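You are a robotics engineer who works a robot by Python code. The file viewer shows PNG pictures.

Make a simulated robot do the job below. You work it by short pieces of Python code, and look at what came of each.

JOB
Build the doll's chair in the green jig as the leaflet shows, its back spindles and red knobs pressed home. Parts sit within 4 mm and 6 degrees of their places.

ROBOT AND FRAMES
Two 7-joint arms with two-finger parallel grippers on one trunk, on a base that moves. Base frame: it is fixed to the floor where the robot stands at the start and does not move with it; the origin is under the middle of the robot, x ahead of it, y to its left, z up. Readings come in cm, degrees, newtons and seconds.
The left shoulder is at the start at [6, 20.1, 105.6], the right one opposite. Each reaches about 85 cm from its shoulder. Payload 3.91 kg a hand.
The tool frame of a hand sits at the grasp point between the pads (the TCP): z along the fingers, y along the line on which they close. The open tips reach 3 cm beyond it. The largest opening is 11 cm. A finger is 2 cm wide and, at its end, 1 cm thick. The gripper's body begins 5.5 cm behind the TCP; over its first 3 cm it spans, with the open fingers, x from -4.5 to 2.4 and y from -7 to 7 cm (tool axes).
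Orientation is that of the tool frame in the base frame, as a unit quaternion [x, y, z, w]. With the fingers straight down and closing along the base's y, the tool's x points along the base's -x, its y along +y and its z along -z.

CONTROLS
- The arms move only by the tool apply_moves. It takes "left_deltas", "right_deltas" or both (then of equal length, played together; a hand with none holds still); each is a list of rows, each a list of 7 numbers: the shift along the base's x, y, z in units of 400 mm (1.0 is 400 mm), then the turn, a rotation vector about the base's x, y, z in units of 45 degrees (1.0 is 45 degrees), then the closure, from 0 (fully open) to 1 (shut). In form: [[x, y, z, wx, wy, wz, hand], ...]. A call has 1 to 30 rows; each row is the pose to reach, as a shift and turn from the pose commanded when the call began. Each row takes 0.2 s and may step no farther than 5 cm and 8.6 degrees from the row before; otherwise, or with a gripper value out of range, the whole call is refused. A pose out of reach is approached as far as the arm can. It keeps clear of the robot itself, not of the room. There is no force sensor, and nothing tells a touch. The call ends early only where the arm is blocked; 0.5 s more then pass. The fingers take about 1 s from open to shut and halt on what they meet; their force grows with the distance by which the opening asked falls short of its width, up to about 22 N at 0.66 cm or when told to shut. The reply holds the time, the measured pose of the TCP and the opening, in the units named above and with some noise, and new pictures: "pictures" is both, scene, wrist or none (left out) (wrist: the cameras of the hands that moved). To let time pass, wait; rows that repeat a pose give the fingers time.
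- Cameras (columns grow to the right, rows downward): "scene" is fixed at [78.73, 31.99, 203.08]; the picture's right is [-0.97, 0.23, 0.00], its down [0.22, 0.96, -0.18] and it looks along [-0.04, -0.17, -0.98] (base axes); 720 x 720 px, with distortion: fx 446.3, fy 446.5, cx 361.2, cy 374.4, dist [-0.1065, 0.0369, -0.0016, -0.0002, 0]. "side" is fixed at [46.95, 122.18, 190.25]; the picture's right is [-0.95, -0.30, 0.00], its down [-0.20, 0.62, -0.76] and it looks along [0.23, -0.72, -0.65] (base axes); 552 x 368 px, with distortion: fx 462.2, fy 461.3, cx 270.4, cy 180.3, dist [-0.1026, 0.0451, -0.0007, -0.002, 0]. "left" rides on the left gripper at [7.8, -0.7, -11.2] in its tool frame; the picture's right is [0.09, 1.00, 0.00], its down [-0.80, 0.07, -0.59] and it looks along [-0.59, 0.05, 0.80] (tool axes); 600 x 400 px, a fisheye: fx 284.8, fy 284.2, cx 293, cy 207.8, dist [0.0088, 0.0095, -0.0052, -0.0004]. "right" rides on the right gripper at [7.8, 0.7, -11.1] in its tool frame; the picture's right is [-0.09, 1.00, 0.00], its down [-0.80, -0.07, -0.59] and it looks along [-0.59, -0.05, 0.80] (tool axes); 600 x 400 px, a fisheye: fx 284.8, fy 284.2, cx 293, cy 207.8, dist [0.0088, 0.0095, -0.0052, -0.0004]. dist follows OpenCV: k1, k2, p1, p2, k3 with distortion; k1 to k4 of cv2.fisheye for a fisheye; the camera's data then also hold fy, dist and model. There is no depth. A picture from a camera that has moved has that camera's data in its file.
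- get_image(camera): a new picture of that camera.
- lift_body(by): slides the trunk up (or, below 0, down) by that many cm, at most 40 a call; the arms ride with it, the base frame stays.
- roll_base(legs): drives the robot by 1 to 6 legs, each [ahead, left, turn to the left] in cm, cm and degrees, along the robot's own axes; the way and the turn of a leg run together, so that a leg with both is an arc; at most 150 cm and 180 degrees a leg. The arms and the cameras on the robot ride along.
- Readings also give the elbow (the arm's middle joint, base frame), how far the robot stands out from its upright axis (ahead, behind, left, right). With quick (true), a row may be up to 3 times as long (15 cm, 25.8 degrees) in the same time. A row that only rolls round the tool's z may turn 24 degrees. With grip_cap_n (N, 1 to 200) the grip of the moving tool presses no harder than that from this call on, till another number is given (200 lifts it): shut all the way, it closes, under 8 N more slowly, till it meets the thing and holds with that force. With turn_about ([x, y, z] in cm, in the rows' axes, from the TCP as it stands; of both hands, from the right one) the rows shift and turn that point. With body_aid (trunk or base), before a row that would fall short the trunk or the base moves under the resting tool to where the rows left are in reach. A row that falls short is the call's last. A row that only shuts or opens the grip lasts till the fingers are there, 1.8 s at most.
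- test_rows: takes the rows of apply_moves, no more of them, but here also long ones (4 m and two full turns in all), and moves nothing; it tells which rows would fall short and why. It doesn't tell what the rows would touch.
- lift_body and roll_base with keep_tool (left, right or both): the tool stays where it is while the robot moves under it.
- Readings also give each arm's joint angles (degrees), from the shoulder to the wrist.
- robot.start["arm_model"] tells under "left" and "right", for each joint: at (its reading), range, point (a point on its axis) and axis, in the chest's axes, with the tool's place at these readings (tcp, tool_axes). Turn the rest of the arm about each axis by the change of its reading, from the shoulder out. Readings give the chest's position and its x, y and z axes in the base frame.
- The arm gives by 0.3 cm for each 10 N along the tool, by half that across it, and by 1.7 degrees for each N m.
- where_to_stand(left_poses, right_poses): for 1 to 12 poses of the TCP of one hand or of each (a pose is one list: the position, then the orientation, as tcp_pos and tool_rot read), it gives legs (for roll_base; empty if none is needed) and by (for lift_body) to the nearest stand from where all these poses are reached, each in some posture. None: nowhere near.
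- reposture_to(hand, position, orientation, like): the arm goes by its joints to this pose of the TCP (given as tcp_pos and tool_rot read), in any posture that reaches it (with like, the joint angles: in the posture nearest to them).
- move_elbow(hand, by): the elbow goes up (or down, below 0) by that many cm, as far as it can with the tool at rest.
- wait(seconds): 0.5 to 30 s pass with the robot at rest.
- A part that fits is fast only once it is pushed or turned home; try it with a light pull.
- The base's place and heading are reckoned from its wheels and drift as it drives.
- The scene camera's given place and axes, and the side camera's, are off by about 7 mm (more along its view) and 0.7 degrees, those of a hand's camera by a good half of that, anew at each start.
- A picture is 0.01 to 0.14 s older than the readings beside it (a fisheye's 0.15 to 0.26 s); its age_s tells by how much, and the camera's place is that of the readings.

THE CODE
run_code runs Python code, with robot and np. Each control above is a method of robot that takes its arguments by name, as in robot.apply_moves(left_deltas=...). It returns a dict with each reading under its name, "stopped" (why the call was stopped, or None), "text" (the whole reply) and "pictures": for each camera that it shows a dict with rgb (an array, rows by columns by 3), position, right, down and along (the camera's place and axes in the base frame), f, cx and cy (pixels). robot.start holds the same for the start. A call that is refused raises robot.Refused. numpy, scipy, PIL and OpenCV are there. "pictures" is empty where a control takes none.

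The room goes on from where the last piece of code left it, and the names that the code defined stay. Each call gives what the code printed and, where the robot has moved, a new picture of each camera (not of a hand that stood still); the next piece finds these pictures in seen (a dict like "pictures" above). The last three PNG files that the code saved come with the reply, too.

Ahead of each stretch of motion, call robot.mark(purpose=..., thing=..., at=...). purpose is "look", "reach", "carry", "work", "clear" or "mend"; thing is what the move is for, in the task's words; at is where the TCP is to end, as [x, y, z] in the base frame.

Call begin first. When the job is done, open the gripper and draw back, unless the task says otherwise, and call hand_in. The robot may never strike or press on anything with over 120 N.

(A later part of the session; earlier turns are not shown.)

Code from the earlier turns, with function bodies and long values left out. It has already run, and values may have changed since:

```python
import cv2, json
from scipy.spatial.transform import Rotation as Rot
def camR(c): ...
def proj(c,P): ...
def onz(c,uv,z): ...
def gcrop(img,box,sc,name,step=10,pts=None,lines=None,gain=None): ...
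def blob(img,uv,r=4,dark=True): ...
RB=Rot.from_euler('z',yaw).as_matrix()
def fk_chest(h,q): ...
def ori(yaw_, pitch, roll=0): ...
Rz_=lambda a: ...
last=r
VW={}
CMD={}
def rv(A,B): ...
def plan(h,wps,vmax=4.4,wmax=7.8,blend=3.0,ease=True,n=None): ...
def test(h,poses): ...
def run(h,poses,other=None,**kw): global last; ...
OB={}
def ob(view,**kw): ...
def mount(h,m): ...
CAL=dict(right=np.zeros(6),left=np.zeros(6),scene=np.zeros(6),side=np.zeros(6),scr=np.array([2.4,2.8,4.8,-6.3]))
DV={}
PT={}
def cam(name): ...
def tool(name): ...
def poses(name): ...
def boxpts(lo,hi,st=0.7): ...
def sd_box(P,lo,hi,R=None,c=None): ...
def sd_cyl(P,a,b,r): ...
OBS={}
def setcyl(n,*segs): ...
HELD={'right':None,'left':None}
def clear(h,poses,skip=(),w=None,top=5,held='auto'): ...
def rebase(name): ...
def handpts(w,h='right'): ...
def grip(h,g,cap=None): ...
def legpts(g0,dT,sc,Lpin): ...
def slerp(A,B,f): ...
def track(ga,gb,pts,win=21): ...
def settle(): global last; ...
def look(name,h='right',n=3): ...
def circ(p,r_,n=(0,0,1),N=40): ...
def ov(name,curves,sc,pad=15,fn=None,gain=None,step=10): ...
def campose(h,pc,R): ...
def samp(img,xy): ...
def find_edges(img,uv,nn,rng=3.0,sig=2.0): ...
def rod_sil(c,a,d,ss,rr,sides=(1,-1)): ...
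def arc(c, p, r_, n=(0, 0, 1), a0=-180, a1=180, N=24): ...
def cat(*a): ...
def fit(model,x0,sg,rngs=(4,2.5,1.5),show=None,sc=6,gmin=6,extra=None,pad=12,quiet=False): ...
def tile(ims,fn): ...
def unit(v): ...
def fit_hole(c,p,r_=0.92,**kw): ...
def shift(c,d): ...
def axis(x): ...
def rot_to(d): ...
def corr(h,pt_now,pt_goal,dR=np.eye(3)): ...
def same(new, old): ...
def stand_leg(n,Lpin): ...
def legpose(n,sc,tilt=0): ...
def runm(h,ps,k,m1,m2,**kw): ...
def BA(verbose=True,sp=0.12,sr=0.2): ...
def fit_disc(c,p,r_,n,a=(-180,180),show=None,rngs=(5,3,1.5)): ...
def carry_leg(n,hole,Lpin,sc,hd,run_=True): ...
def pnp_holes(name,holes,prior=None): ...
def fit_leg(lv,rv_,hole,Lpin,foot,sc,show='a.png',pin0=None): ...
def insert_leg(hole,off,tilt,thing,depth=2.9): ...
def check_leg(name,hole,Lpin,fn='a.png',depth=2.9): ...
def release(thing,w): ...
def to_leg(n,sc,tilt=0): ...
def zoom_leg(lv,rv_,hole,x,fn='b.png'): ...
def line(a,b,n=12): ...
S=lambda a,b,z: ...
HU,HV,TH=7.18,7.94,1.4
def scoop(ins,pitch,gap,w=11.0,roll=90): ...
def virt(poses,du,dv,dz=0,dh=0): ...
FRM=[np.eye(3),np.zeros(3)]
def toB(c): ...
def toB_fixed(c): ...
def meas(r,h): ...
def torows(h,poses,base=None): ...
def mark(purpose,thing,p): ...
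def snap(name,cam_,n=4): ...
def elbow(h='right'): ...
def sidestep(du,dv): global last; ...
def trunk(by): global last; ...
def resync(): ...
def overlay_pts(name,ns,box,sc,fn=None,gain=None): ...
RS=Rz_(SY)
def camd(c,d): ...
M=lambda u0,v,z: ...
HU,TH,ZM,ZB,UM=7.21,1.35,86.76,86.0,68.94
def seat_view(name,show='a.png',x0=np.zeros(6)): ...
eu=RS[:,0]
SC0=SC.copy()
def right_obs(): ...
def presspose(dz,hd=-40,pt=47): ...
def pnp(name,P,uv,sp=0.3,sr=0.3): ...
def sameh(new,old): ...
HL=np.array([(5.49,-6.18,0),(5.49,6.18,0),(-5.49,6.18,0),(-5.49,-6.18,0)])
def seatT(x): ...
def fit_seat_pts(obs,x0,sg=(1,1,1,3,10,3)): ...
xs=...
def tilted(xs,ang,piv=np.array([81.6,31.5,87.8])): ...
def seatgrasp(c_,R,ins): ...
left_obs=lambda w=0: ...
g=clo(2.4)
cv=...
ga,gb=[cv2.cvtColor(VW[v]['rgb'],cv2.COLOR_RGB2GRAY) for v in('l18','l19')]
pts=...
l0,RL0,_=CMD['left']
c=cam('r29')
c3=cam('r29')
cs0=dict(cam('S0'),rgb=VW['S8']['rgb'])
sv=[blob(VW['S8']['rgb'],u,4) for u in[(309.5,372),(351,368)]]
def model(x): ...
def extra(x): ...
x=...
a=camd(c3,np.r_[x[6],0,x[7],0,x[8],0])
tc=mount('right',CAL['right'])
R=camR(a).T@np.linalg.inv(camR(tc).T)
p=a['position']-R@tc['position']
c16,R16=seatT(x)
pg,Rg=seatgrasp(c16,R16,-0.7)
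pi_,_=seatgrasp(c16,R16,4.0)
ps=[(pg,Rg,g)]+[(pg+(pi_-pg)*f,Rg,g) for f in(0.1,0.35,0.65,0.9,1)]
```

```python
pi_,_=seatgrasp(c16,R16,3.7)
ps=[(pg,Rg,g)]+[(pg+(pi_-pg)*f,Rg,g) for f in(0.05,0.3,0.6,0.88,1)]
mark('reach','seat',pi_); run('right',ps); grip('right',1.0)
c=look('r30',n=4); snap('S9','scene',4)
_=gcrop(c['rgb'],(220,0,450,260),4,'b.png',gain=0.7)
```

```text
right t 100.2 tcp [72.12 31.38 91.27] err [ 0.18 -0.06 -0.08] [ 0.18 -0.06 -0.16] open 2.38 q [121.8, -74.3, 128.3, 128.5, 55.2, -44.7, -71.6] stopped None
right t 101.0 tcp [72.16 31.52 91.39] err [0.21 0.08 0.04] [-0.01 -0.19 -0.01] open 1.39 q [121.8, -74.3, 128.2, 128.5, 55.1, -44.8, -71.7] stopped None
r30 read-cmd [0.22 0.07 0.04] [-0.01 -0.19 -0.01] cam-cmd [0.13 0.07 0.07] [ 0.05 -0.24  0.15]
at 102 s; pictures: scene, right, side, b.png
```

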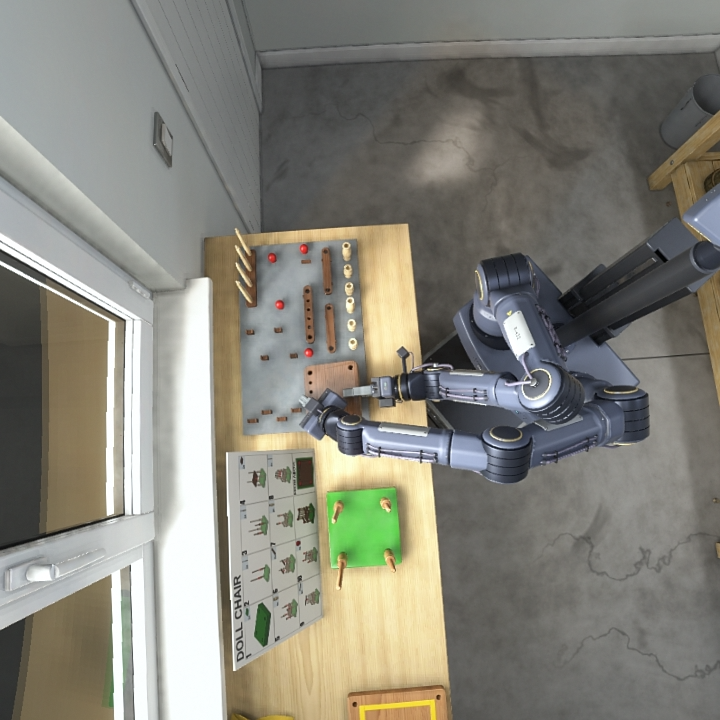

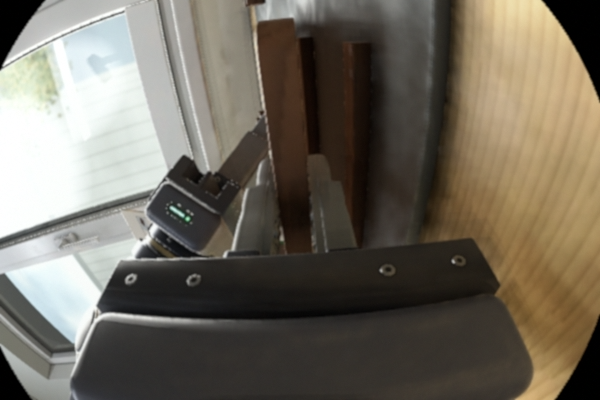

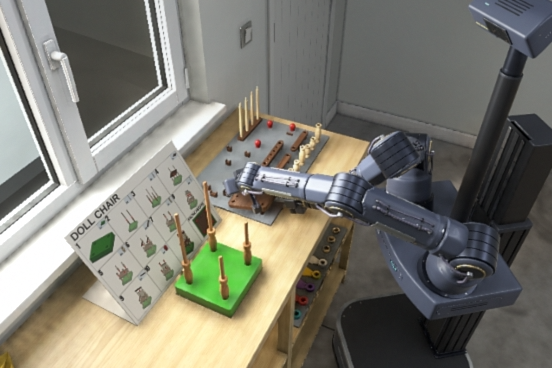

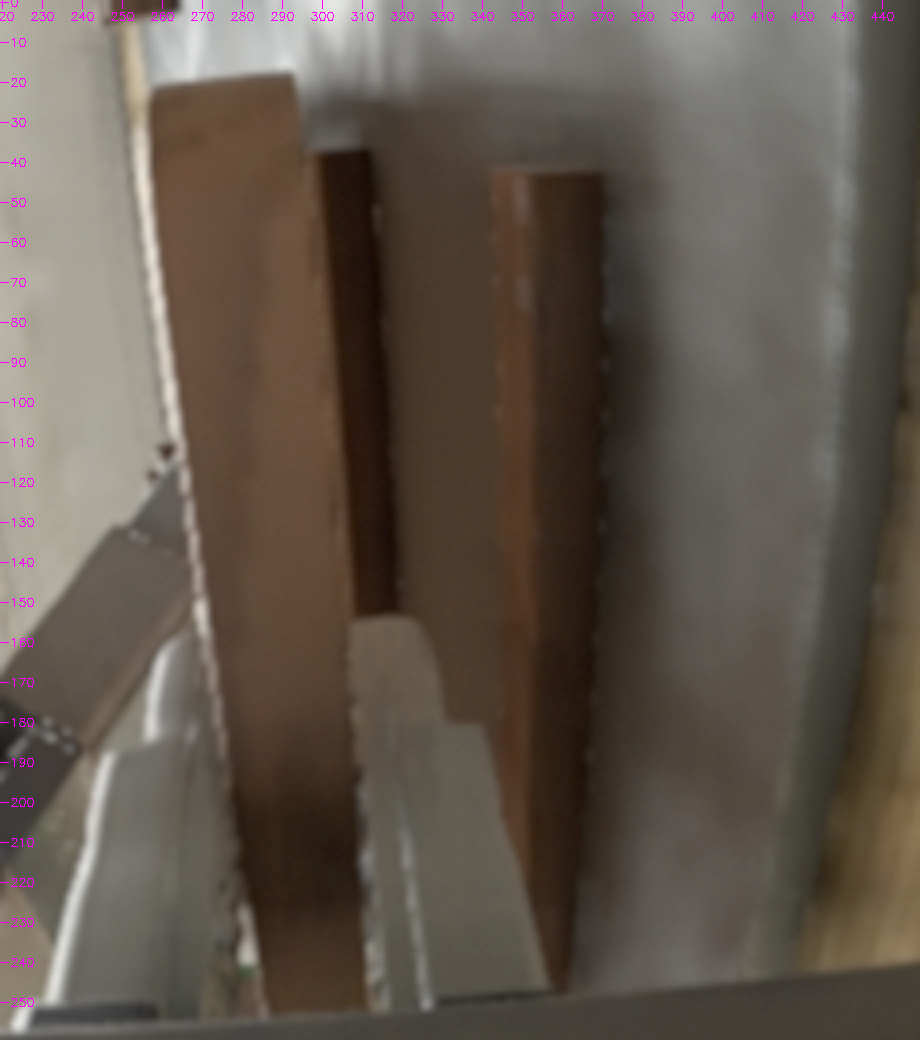

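```python
pr,Rr,_=CMD['right']
# the seat in the tool frame
SEAT_c=(c16-pr)@Rr; SEAT_R=ori(0,0,90).T; print(SEAT_c)
HELD['right']=(SEAT_c+boxpts(np.array([-HU,-HV,-TH]),np.array([HU,HV,0]),1.0)@SEAT_R.T,0); OBS.pop('seat'); OBS.pop('lefthand')
Ro=ori(-52,50,180); po=campose('left',(53,90-15.4,127-9),Ro); l0,RL0,_=CMD['left']
psl=plan('left',[(l0+[-0.5,0.5,3],RL0,1),(l0+[-6,5,9],RL0,0.8),((63,52,114),slerp(RL0,Ro,0.5),0.3),(po,Ro,0)],blend=2.5)
Rl=RS@ori(0,0,90)
psr=plan('right',[(pr+[-0.3,0,3],Rr),((69,32.5,102),slerp(Rr,Rl,0.7)),((68,33,109.5),Rl)],vmax=3.2,blend=2)
psr=[tuple(CMD['right'])]*8+psr; n=max(len(psl),len(psr)); psl+=[psl[-1]]*(n-len(psl)); psr+=[psr[-1]]*(n-len(psr))
clear('left',psl[2:],top=4); clear('right',psr[9:],w=1.39,top=4)
t=robot.test_rows(left_deltas=torows('left',psl),right_deltas=torows('right',psr))['text']; print(t)
for i in range(7,n,2):
    A=handpts(0,'left'); Q=np.vstack([P for P,_ in A.values()])@psl[i][1].T+psl[i][0]; B=np.vstack([P for P,_ in handpts(1.4).values()]+[HELD['right'][0]])[::7]@psr[i][1].T+psr[i][0]
    print(i,np.linalg.norm(Q[::5,None]-B[None],axis=2).min().round(1),end='; ')
```

```text
[-0.   -0.67  6.51]
clear: [(('finger', 'legjFR'), np.float64(5.05), 7), (('finger', 'mat'), np.float64(5.36), 0), (('cam', 'legjFR'), np.float64(5.41), 3), (('finger', 'legjFL'), np.float64(5.97), 10)] rows 13
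clear: [(('held', 'k4'), np.float64(2.4), 0), (('held', 'mat'), np.float64(2.53), 0), (('held', 'bench'), np.float64(3.29), 0), (('finger', 'bar'), np.float64(3.42), 0)] rows 6
every row is in reach
7 16.7; 9 20.8; 11 24.6; 13 23.9;
at 102 s; pictures: scene, side
```

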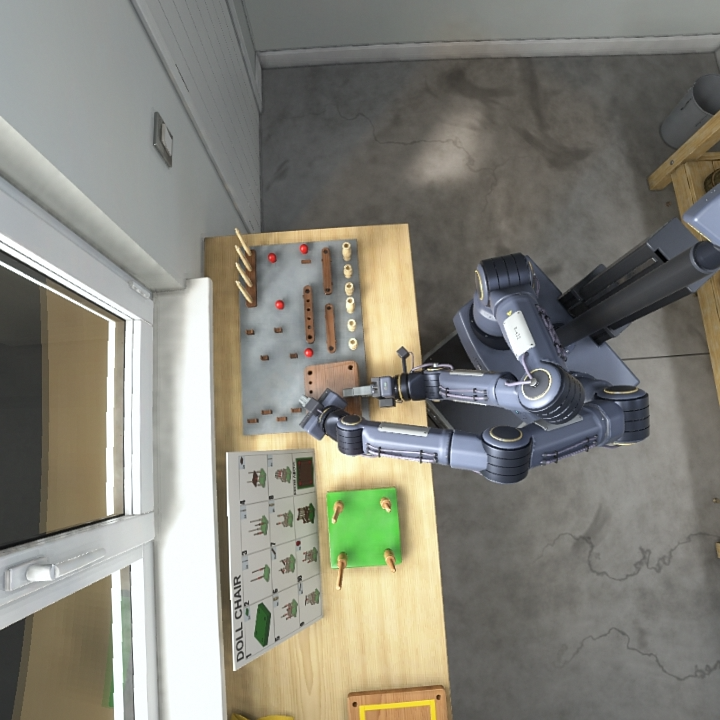

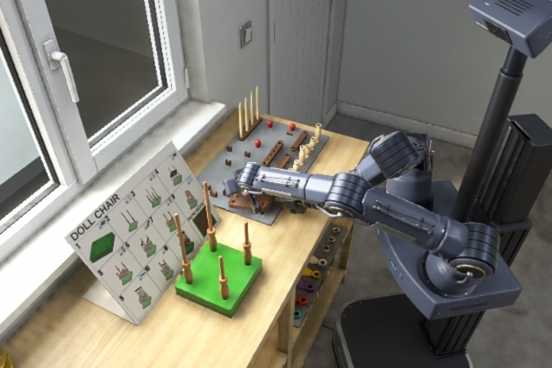

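```python
mark('carry','seat',psr[-1][0]); run('right',psr,other=psl); print(elbow('right'),elbow('left'))
snap('r31','right',2)
```

```text
right t 105.6 tcp [ 68.54  32.94 109.57] err [ 0.54 -0.06  0.07] [ 0.08  0.35 -0.28] open 1.39 q [94.3, -61.5, 108.4, 132.3, 71.7, -43.2, -100.3] stopped None
left t 105.6 tcp [ 60.86  65.56 114.93] err [ 0.43 -0.03 -0.  ] [ 0.1  -0.07 -0.18] open 10.98 q [4.3, 39.5, 19.8, 53.8, 6.7, 83.0, -78.0] stopped None
[ 25.11  28.64 130.82] [ 23.89  62.66 129.66]
at 106 s; pictures: scene, right, left, side
```

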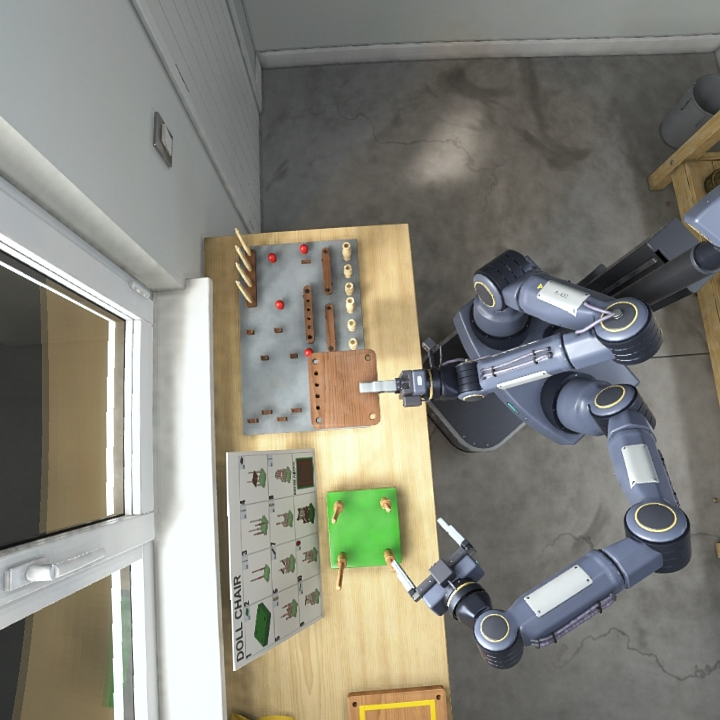

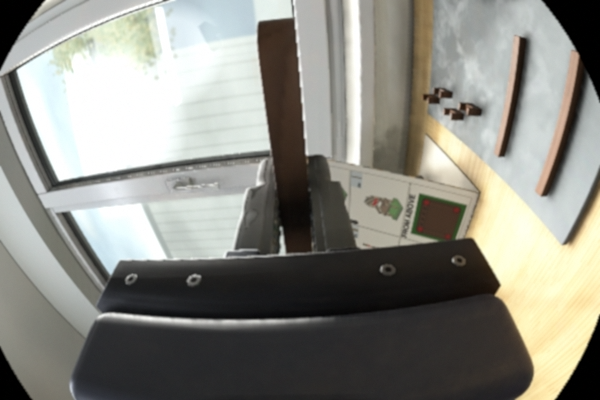

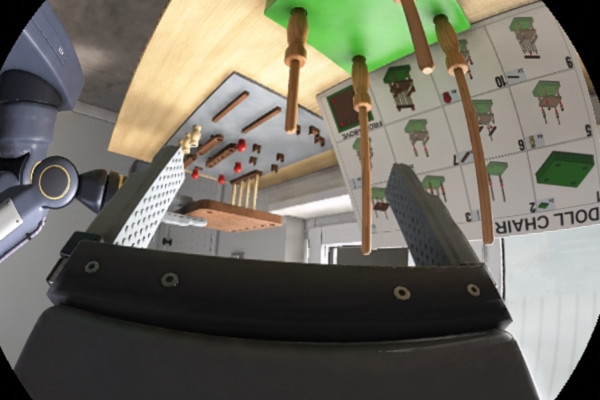

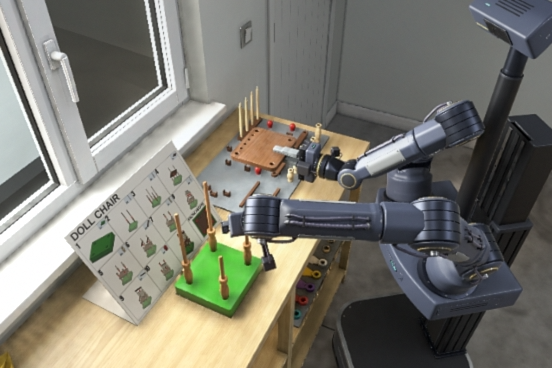

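```python
CH=FRM[0]@RB.T@np.array(last['chest position']); print(CH)
ph=np.array([65.8,64.6,117.6])
for dv,dz in((16,8.5),(16,5),(18,8.5),(14,8.5)):
    ex=virt([(ph+[1,-8,1],Rl),(ph,Rl),(ph+[0,0,-9],Rl),(ph+[0,0,-19.5],Rl),(ph+[-6,0,-19],Rl)],0,dv,dz)
    ex=[(p,R,1) for p,R,_ in ex]
    print(dv,dz,robot.test_rows(right_deltas=torows('right',ex))['text'][:250])
```

```text
[ 19.84  22.28 105.55]
16 8.5 right hand would fall short: row 4, 5 (row 4: joint 2, 3 at its end (1 is at the shoulder); short by 1.7 cm and 0.0 degrees; another posture of the arm reaches the last pose; with body_aid the robot looks for a place from which the rows are in reach)
16 5 every row is in reach
18 8.5 right hand would fall short: row 4, 5 (row 4: joint 2, 3 at its end (1 is at the shoulder); short by 1.2 cm and 0.0 degrees; another posture of the arm reaches the last pose; with body_aid the robot looks for a place from which the rows are in reach)
14 8.5 right hand would fall short: row 4, 5 (row 4: joint 2, 3 at its end (1 is at the shoulder); short by 2.3 cm and 0.0 degrees; another posture of the arm reaches the last pose; with body_aid the robot looks for a place from which the rows are in reach)
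at 106 s; pictures: scene, side
```

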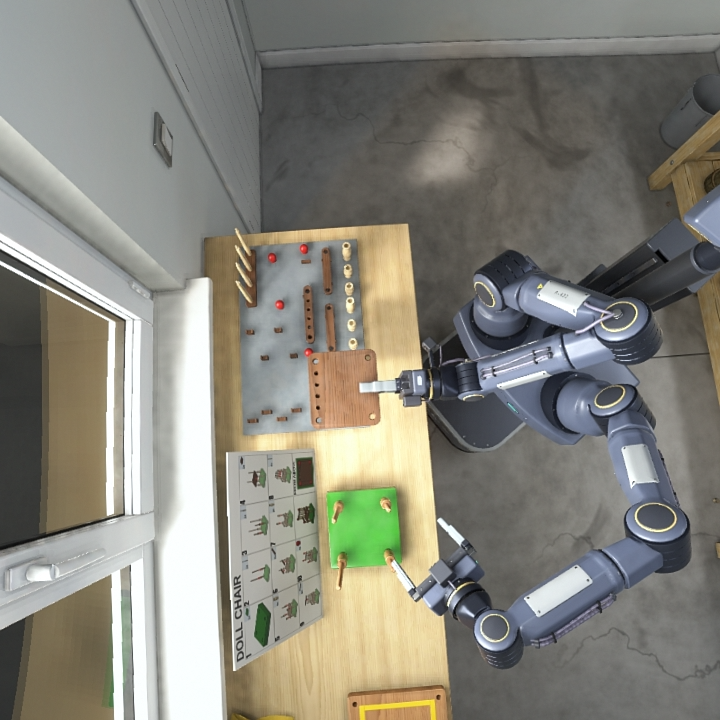

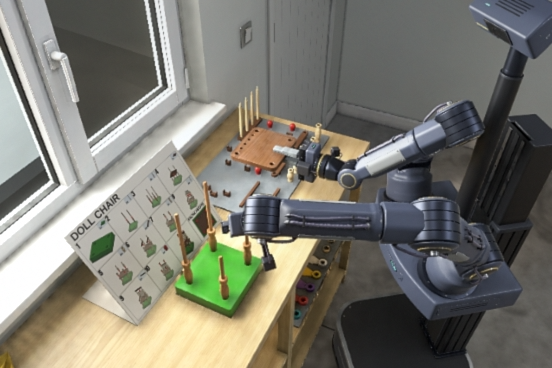

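```python
psr=plan('right',[(CMD['right'][0]+[-1,0,4],Rl)],n=3); psl=plan('left',[(CMD['left'][0]+[0,0,4],None)],n=3)
mark('carry','seat',ph); run('right',psr,other=psl)
trunk(5); sidestep(0,16); resync(); print(CMD['right'][0],CMD['left'][0])
left_obs(11)
PINS={n:PT['p'+n] for n in('BR','BL','FL','FR')}; JC=np.mean([PT['j'+n] for n in PINS],0); ev=unit(PT['jBL']-PT['jBR']+PT['jFL']-PT['jFR']); JY=np.degrees(np.arctan2(-ev[0],ev[1])); RJ=Rz_(JY); print(JC,JY)
Rl=RJ@ori(0,0,90); ph=np.r_[JC[:2],115.5+TH+1.2]-Rl@SEAT_c; print(ph)
ps=plan('right',[(ph+[0,-3,0.6],Rl),(ph,Rl)],vmax=3.5); clear('right',ps,w=1.4); print(test('right',ps+[(ph-[0,0,19],Rl,1)]))
```

```text
right t 107.7 tcp [ 67.36  33.11 113.67] err [0.36 0.11 0.17] [ 0.08  0.35 -0.28] open 1.39 q [89.6, -48.4, 108.4, 130.9, 76.2, -49.8, -116.2] stopped None
left t 107.7 tcp [ 60.79  65.64 118.83] err [ 0.36  0.06 -0.1 ] [ 0.1  -0.07 -0.18] open 10.98 q [2.0, 39.6, 19.9, 46.8, 6.3, 89.1, -75.0] stopped None
[-55.0, 4.0] None
[26.01, 34.44, 26.1] [25.88, 34.56, 110.49] None
[ 67.49  49.14 118.69] [ 60.69  81.64 123.81]
[72.29 64.6  89.9 ] 0.6557206162010626
[ 65.78  64.53 117.38]
clear: [(('held', 'legjBL'), np.float64(1.41), 5), (('held', 'legjBR'), np.float64(1.42), 5), (('body', 'lefthand'), np.float64(6.72), 5), (('finger', 'legjBR'), np.float64(7.94), 2), (('body', 'legjFR'), np.float64(8.36), 2)] rows 6
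every row is in reach
at 111 s; pictures: scene, right, left, side
```

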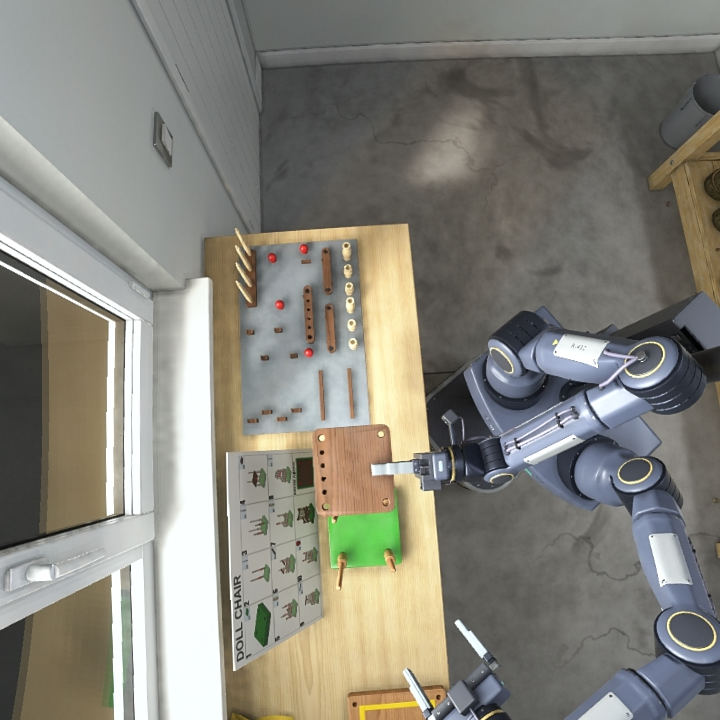

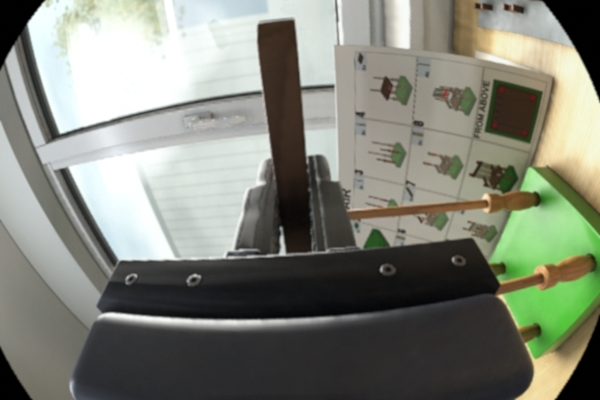

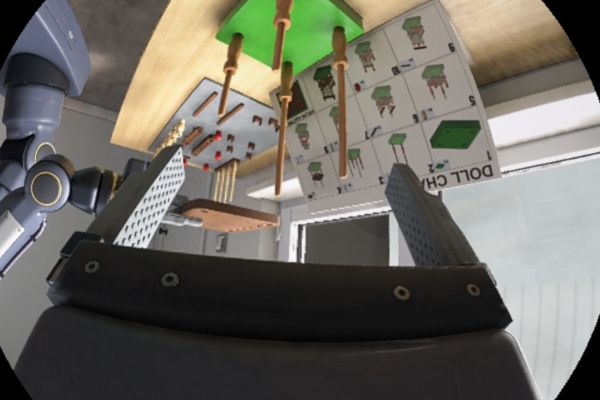

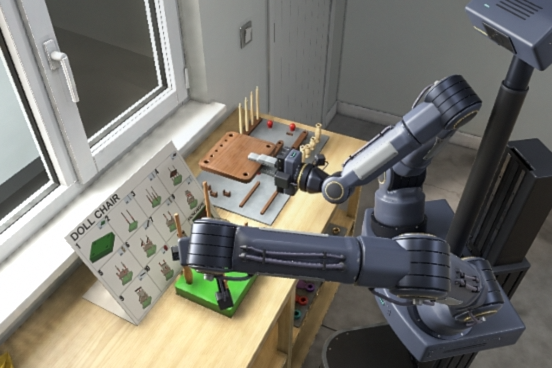

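```python
c=look('l21','left',6); snap('S10','scene',6); snap('r32','right',4)
ns=['jBR','jBL','jFR','pBR','pBL','pFL','pFR','matFL','lfBR','sill','k3','k1']
_=overlay_pts('l21',ns,(190,0,410,240),5,'a.png')
```

```text
l21 read-cmd [ 0.05 -0.08 -0.01] [ 0.1  -0.04  0.03] cam-cmd [-0.01 -0.13  0.2 ] [ 0.01 -0.2  -0.  ]
at 112 s; pictures: scene, side, a.png
```

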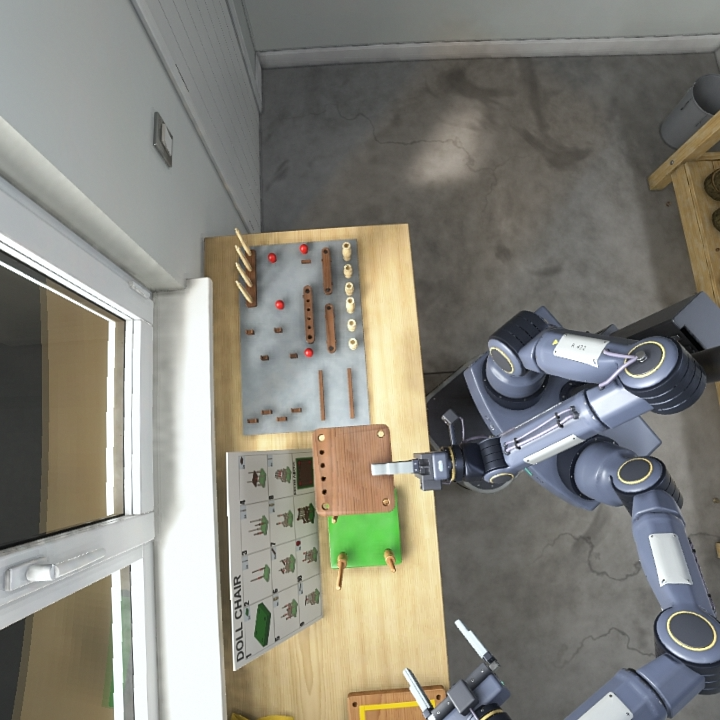

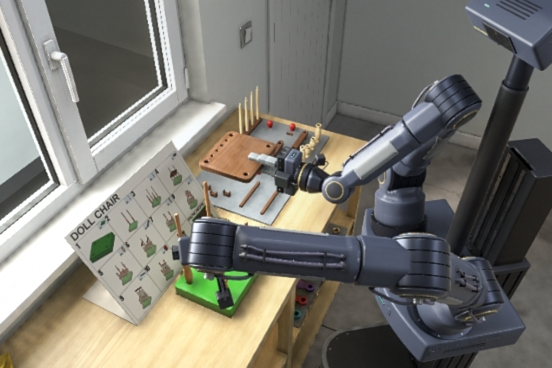

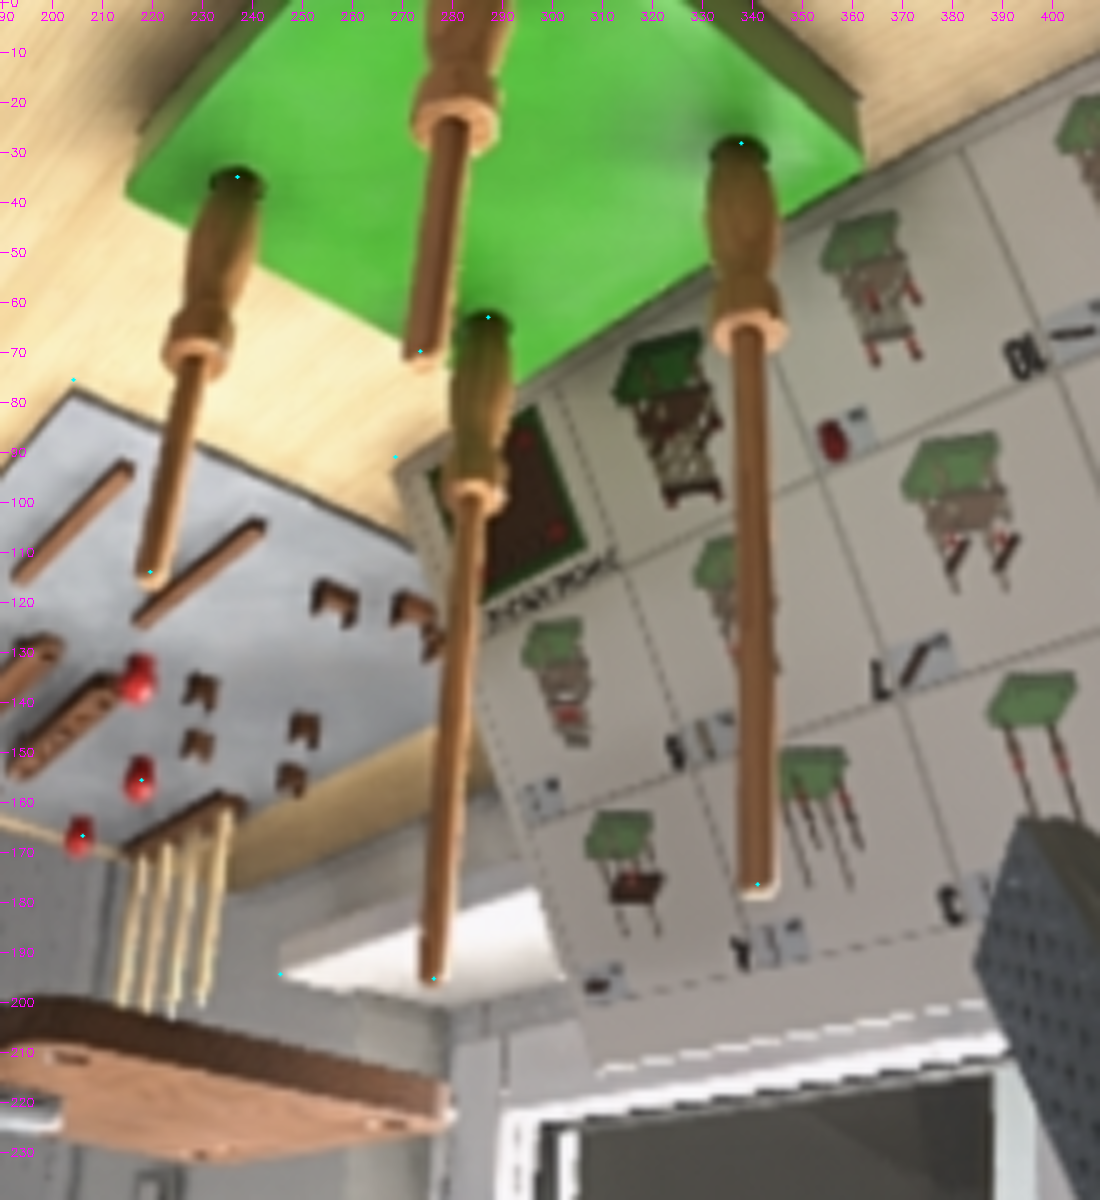

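```python
c=cam('l21'); ob('l21',pBR=(276.6,197.0),pBL=(341.3,178.1),pFL=(274.3,72.2),pFR=(219.7,115.8),matFL=(204.2,77),lfBR=(268.2,93),sill=(245.5,194.8)); VW['l21']['loose']=True
for n in('jFR','jBR','jBL'):
    x=fit(lambda x:[(c,arc(c,PT[n]+[x[0],x[1],0],x[2],(0,0,1),-105,105,20))],[0.1,-0.15,.88],[1,1,.02],quiet=True,rngs=(2.5,1.5,1.5)); OB[n]['l21']=proj(c,PT[n]+[x[0],x[1],0])[0]
SEATPT={n:PT[n].copy() for n in('sBR','sFR','sBL','sFL')}
BA(False); print(DV['l21'],(proj(cam('l21'),[PT[n] for n in OB if 'l21' in OB[n]])-[OB[n]['l21'] for n in OB if 'l21' in OB[n]]).round(1).tolist())
print({n:PT['p'+n] for n in PINS})
mark('carry','seat',ph); run('right',ps); print(elbow())
look('r33',n=4); snap('l22','left',4); sameh('l22','l21'); snap('S11','scene',8); snap('D3','side',4)
p,R=tool('r33'); cS,RS_=p+R@SEAT_c,R@SEAT_R; print(cS)
cv=[cS+circ(hh,0.62)@RS_.T for hh in HL]+[cS+np.linspace((a,HV,z),(-a,HV,z),20)@RS_.T for a in(5.5,) for z in(0,-TH)]+[circ(PT['p'+n],0.3) for n in('BR','BL')]
_=ov('l22',cv,6,fn='a.png'); _=ov('S11',cv,8,fn='b.png')
```

```text
[-0.23  0.08 -0.08  0.2   0.07  0.18] [[-0.1, 0.1], [0.1, 0.1], [0.1, -0.3], [-0.1, 0.0], [0.0, -0.4], [-0.3, 0.6], [-0.1, -0.1], [-0.1, 0.1], [-0.1, 0.1], [0.2, 0.0]]
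{'BR': array([ 77.78,  58.58, 115.52]), 'BL': array([ 77.62,  70.84, 115.42]), 'FL': array([ 66.73,  70.75, 106.21]), 'FR': array([ 66.87,  58.43, 106.2 ])}
right t 113.5 tcp [ 65.55  64.23 117.32] err [-0.23 -0.3  -0.06] [-0.23 -0.02  0.11] open 1.39 q [99.3, -61.2, 125.2, 103.5, 98.6, -55.4, -134.3] stopped None
[ 27.15  45.86 136.16]
r33 read-cmd [-0.22 -0.3  -0.03] [-0.23 -0.02  0.11] cam-cmd [-0.3   0.08 -0.06] [-0.13  0.09  0.28]
[ 72.03  64.52 118.  ]
at 114 s; pictures: scene, right, side, a.png, b.png
```

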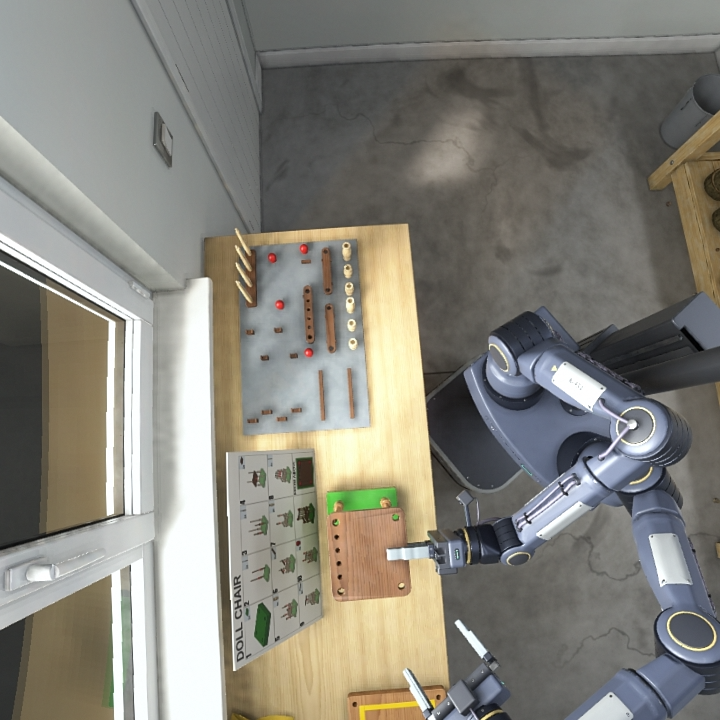

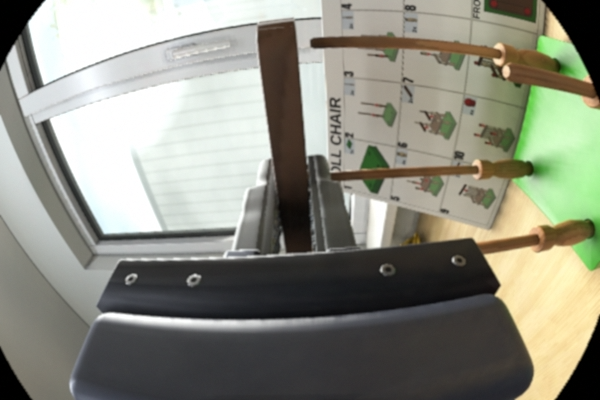

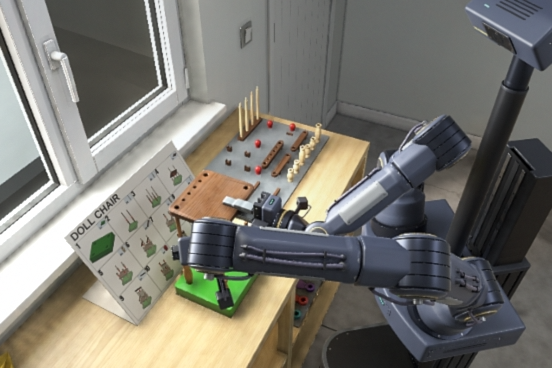

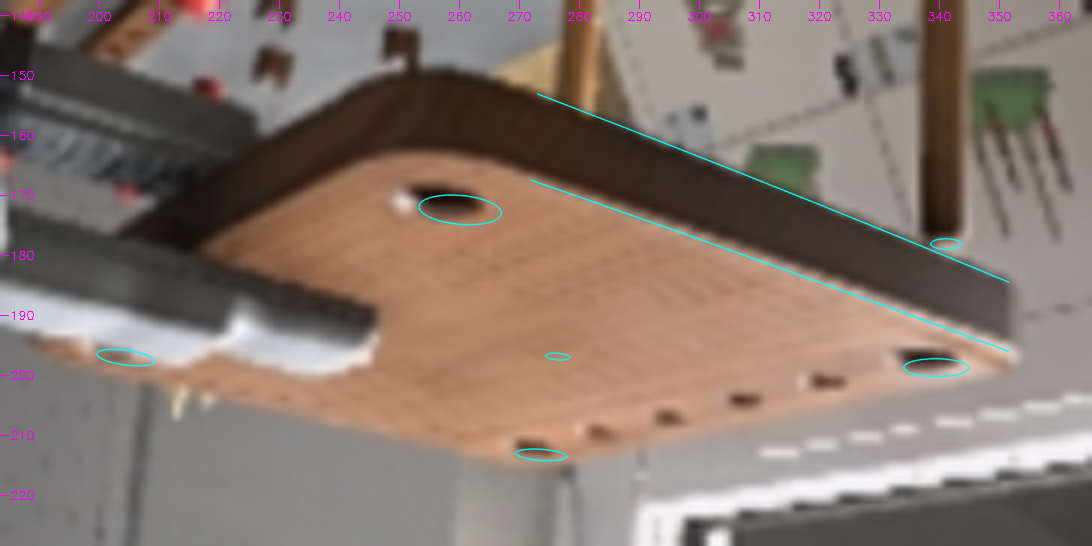

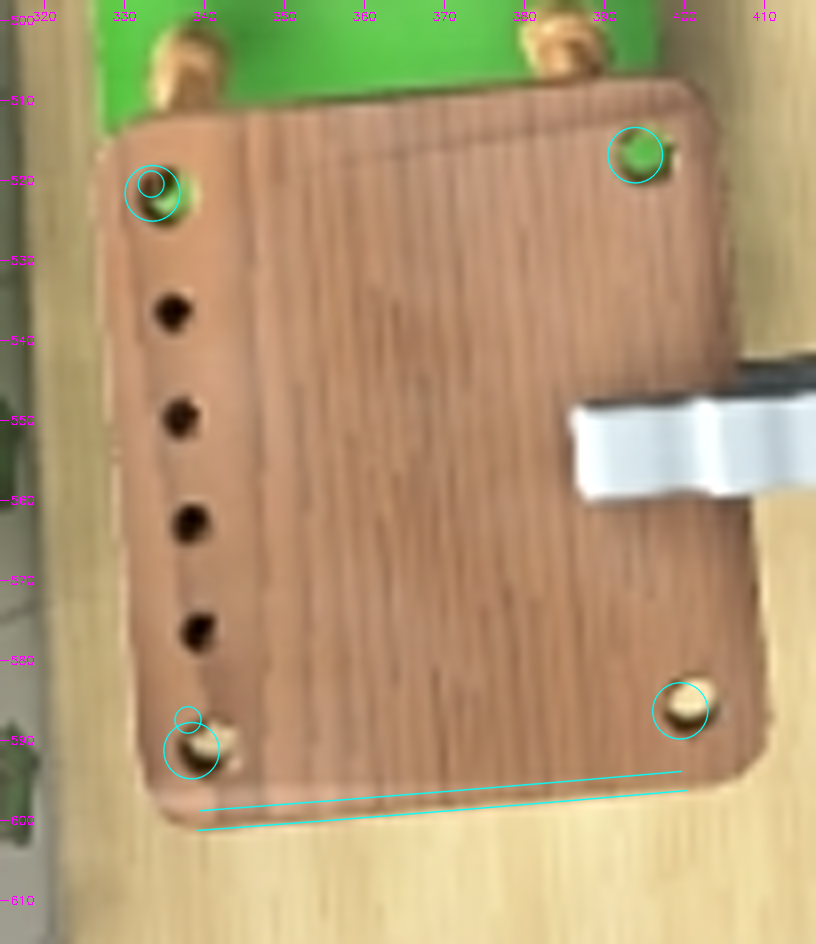

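```python
SPH=np.array([(5.49,y,0) for y in(-3.66,-1.22,1.22,3.66)])
cl=cam('l22'); cs_=cam('S11')
so=[blob(VW['S11']['rgb'],u,4) for u in[(336,536.3),(337,549.7),(338.1,563),(339.2,576.5)]]
s0=[blob(VW['S0']['rgb'],u,3) for u in[(312.6,381.7),(313.1,390.8),(313.6,400.4),(314.2,409.5)]]
print((onz(cam('S0'),s0,SC0[2])-SC0)@RS)
def seat_model(cl,cs_):
    def model(x):
        c_,R=seatT(x); Q=lambda *p:c_+R@np.array(p); n=R[:,2]
        return [(cl,cat(line(Q(-5,HV,0),Q(5,HV,0),12),line(Q(-5,HV,-TH),Q(5,HV,-TH),12),line(Q(-HU,3,0),Q(-HU,6,0),5),line(Q(-HU,3,-TH),Q(-HU,6,-TH),5),line(Q(-2,-HV,0),Q(5,-HV,0),8),line(Q(HU,-5,0),Q(HU,5,0),8),arc(cl,Q(*HL[2]),x[6],n,N=14),arc(cl,Q(*HL[1]),x[6],n,N=10))),
                (cs_,cat(line(Q(-HU,-6,0),Q(-HU,-3.5,0),5),line(Q(-HU,2,0),Q(-HU,6,0),6),line(Q(HU,-6,0),Q(HU,6,0),12),line(Q(-5,HV,0),Q(5,HV,0),12),line(Q(-4,-HV,-TH),Q(3,-HV,-TH),8)))]
    return model
ex=lambda x:((proj(cs_,seatT(x)[0]+SPH@seatT(x)[1].T)-so)/0.35).ravel()
x=fit(seat_model(cl,cs_),np.r_[cS+[-0.22,0,-0.12],Rot.from_matrix(RS_).as_euler('xyz',degrees=True),0.66],[.5,.5,.5,1,1,1,.05],extra=ex,show='a.png',sc=5,rngs=(2.5,1.5,1.5))
print(ex(x)*0.35); c_,R=seatT(x)
for i,n in enumerate(('BR','BL','FL','FR')): print(n,c_+R@(HL[i]+[0,0,-TH])-PT['p'+n])
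```

```text
[[ 5.52 -3.54  0.  ]
 [ 5.51 -1.18  0.  ]
 [ 5.51  1.25  0.  ]
 [ 5.5   3.6   0.  ]]
fit [ 71.7   64.52 117.93  -0.17   0.37   1.23   0.64] sd [0.02 0.02 0.01 0.13 0.11 0.17 0.02] [(73, 0.28), (43, 0.28)]
[ 0.11 -0.77  0.19 -0.33 -0.02  0.27  0.05  0.46]
BR [-0.47 -0.13  1.05]
BL [-0.57 -0.03  1.1 ]
FL [-0.65 -0.17 10.39]
FR [-0.53 -0.21 10.43]
at 114 s; pictures: a.png
```

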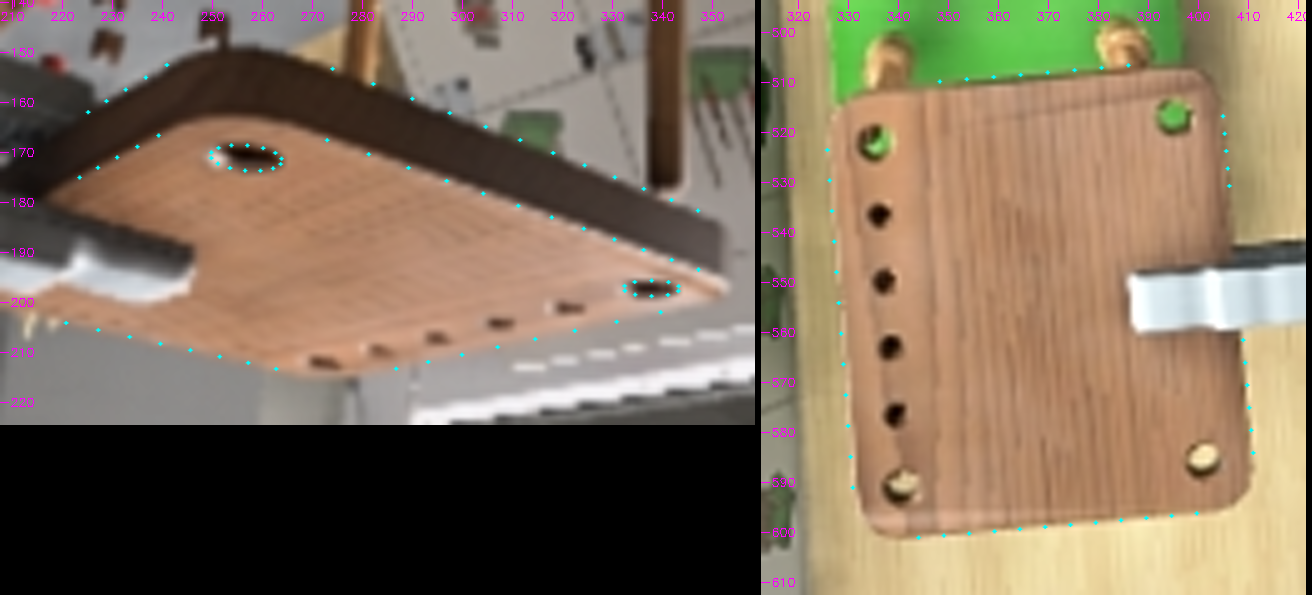

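```python
SPH=np.array([(5.5,y,0) for y in(-3.57,-1.19,1.19,3.57)])
Rt=Rz_(0.7); mid=(PT['pBR']+PT['pBL'])/2; dR=Rt@R.T
back_now=c_+R@np.array([5.49,0,-TH])
a1=corr('right',back_now,mid+[0,0,0.7],dR); a2=corr('right',back_now,mid+[0,0,-1.9],dR)
ps=[(a1[0]+(CMD['right'][0]-a1[0])*0.4,a1[1],1),(a1[0],a1[1],1)]+[(a1[0]+(a2[0]-a1[0])*f,a1[1],1) for f in(0.1,0.25,0.4,0.55,0.75,1)]
mark('carry','seat',a2[0]); run('right',ps)
look('r34',n=3); snap('l23','left',4); sameh('l23','l21'); snap('S12','scene',6)
cS=mid+[0,0,-1.9]-Rt@np.array([5.49,0,-TH]); RS_=Rt
cv=[cS+circ(hh,0.62)@RS_.T for hh in HL]+[cS+np.linspace((a,HV,z),(-a,HV,z),20)@RS_.T for a in(5.5,) for z in(0,-TH)]+[circ(PT['p'+n],0.3) for n in('BR','BL')]
_=ov('l23',cv,6,fn='a.png'); _=ov('S12',cv,8,fn='b.png')
```

```text
right t 116.0 tcp [ 66.01  64.62 114.22] err [-0.28 -0.09 -0.11] [0.14 0.1  0.12] open 1.39 q [101.3, -65.9, 126.2, 103.6, 98.8, -54.8, -129.1] stopped None
r34 read-cmd [-0.3  -0.06 -0.09] [0.14 0.1  0.12] cam-cmd [-0.28  0.04 -0.09] [0.09 0.06 0.3 ]
at 116 s; pictures: scene, right, side, a.png, b.png
```

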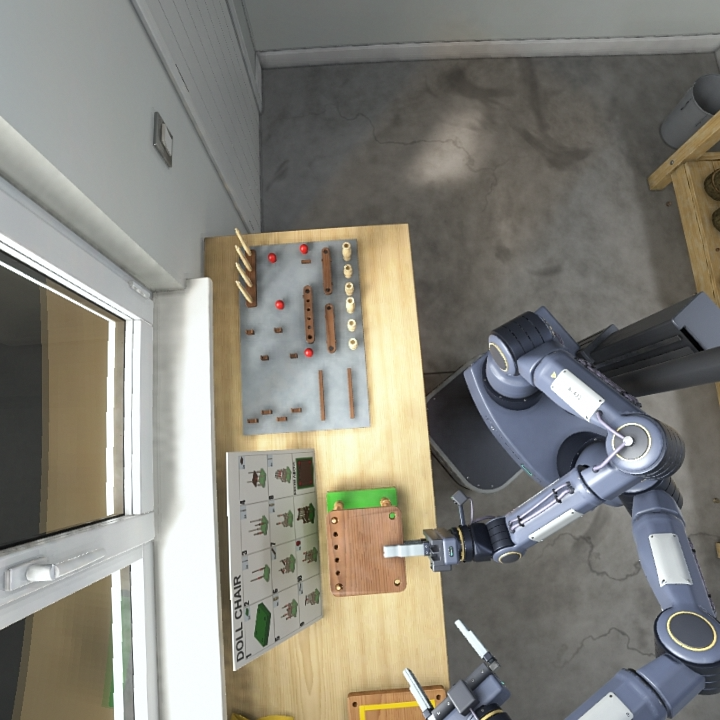

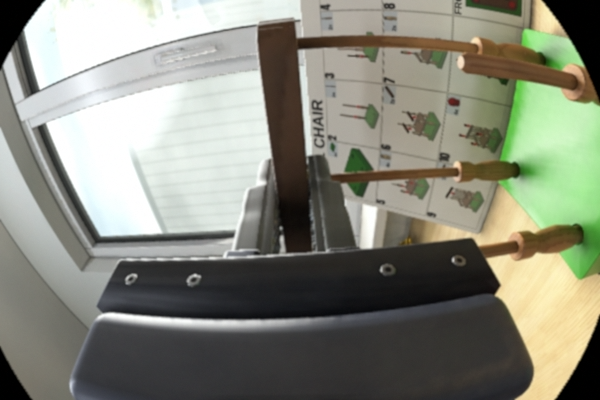

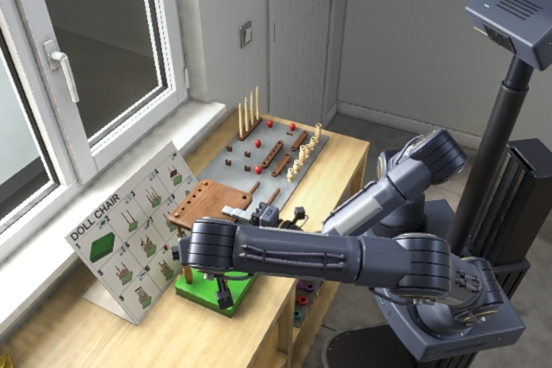

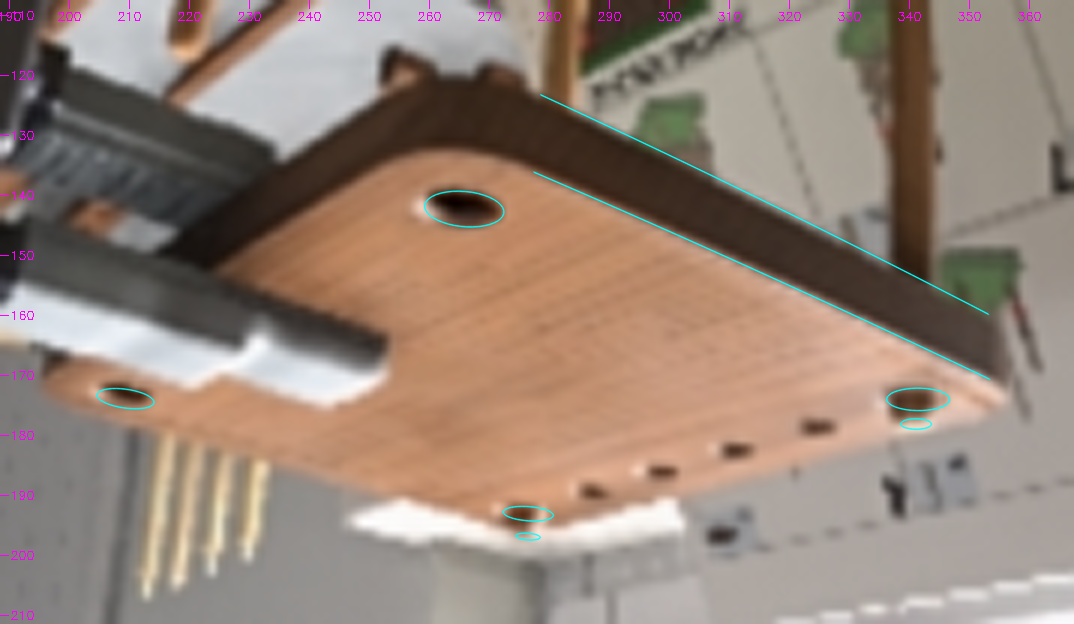

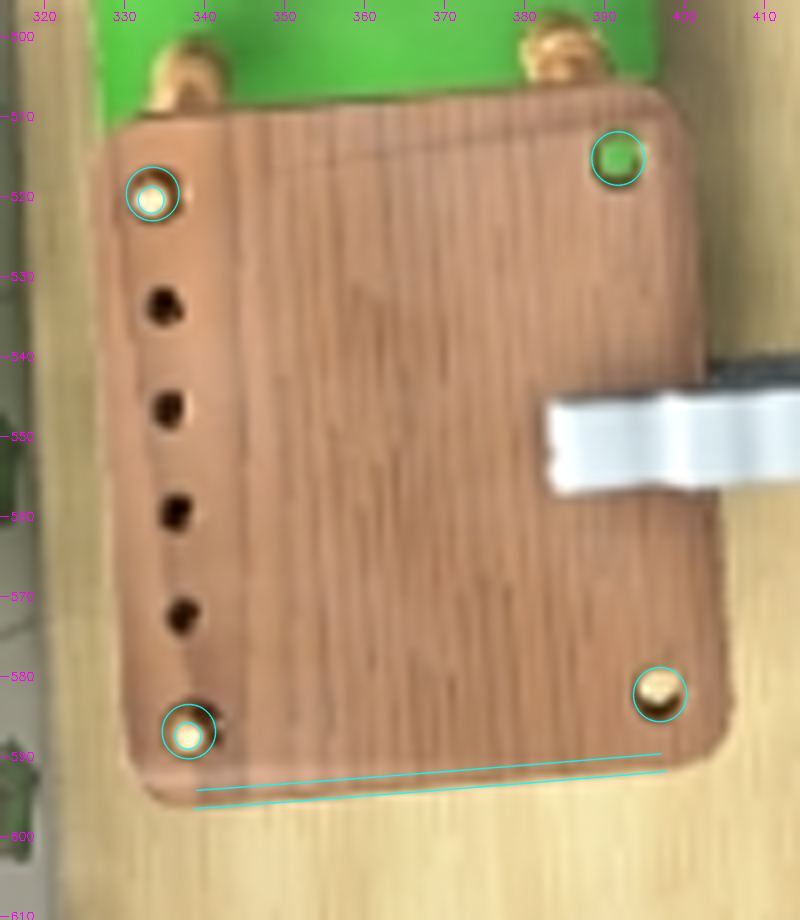

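```python
p0,R0g,_=CMD['right']; zu=mid[2]-1.9
ps=plan('right',[(p0+[0.0,0,106.9-zu],R0g)],vmax=1.6); mark('carry','seat',ps[-1][0]); run('right',ps)
look('r35',n=3); snap('l24','left',4); sameh('l24','l21'); snap('S13','scene',6)
cS=cS+[0,0,106.9-zu]
def seat_model(cl,cs_):
    def model(x):
        c_,R=seatT(x); Q=lambda *p:c_+R@np.array(p); n=R[:,2]
        return [(cl,cat(line(Q(-5,HV,0),Q(5,HV,0),12),line(Q(-5,HV,-TH),Q(5,HV,-TH),12),line(Q(-HU,3,0),Q(-HU,6,0),5),line(Q(-HU,3,-TH),Q(-HU,6,-TH),5),line(Q(0,-HV,0),Q(4,-HV,0),8),line(Q(HU,-3,0),Q(HU,4,0),8),arc(cl,Q(*HL[2]),x[6],n,N=14))),
                (cs_,cat(line(Q(-HU,-6,0),Q(-HU,-3.5,0),5),line(Q(-HU,2,0),Q(-HU,6,0),6),line(Q(HU,-6,0),Q(HU,6,0),12),line(Q(-5,HV,0),Q(4,HV,0),12),line(Q(-4,-HV,-TH),Q(3,-HV,-TH),8)))]
    return model
cl=cam('l24'); cs_=cam('S13'); so=[blob(cs_['rgb'],u,4) for u in proj(cs_,cS+SPH@Rt.T)]
x=fit(seat_model(cl,cs_),np.r_[cS,0,0,0.7,0.64],[.5,.5,.5,1,1,1,.05],extra=ex,show='a.png',sc=5,rngs=(2.5,1.5,1.5))
print((ex(x)*0.35).round(1)); c_,R=seatT(x)
for i,n in enumerate(('BR','BL','FL','FR')): print(n,c_+R@(HL[i]+[0,0,-TH])-PT['p'+n])
```

```text
right t 118.0 tcp [ 66.15  64.64 107.59] err [-0.14 -0.06 -0.07] [0.14 0.1  0.12] open 1.39 q [104.6, -74.9, 129.7, 103.7, 98.5, -54.7, -119.1] stopped None
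r35 read-cmd [-0.16 -0.06 -0.05] [0.07 0.16 0.18] cam-cmd [-0.2   0.05 -0.08] [0.01 0.07 0.21]
fit [ 72.3   64.56 108.24   0.28   0.24   0.42   0.58] sd [0.02 0.02 0.03 0.18 0.21 0.18 0.03] [(64, 0.3), (43, 0.39)]
[ 0.1 -0.2  0.1 -0.3 -0.1 -0.1 -0.3  0. ]
BR [ 0.04 -0.15 -8.68]
BL [ 0.12 -0.05 -8.52]
FL [ 0.03 -0.04  0.74]
FR [-0.02 -0.08  0.69]
at 118 s; pictures: scene, right, side, a.png
```

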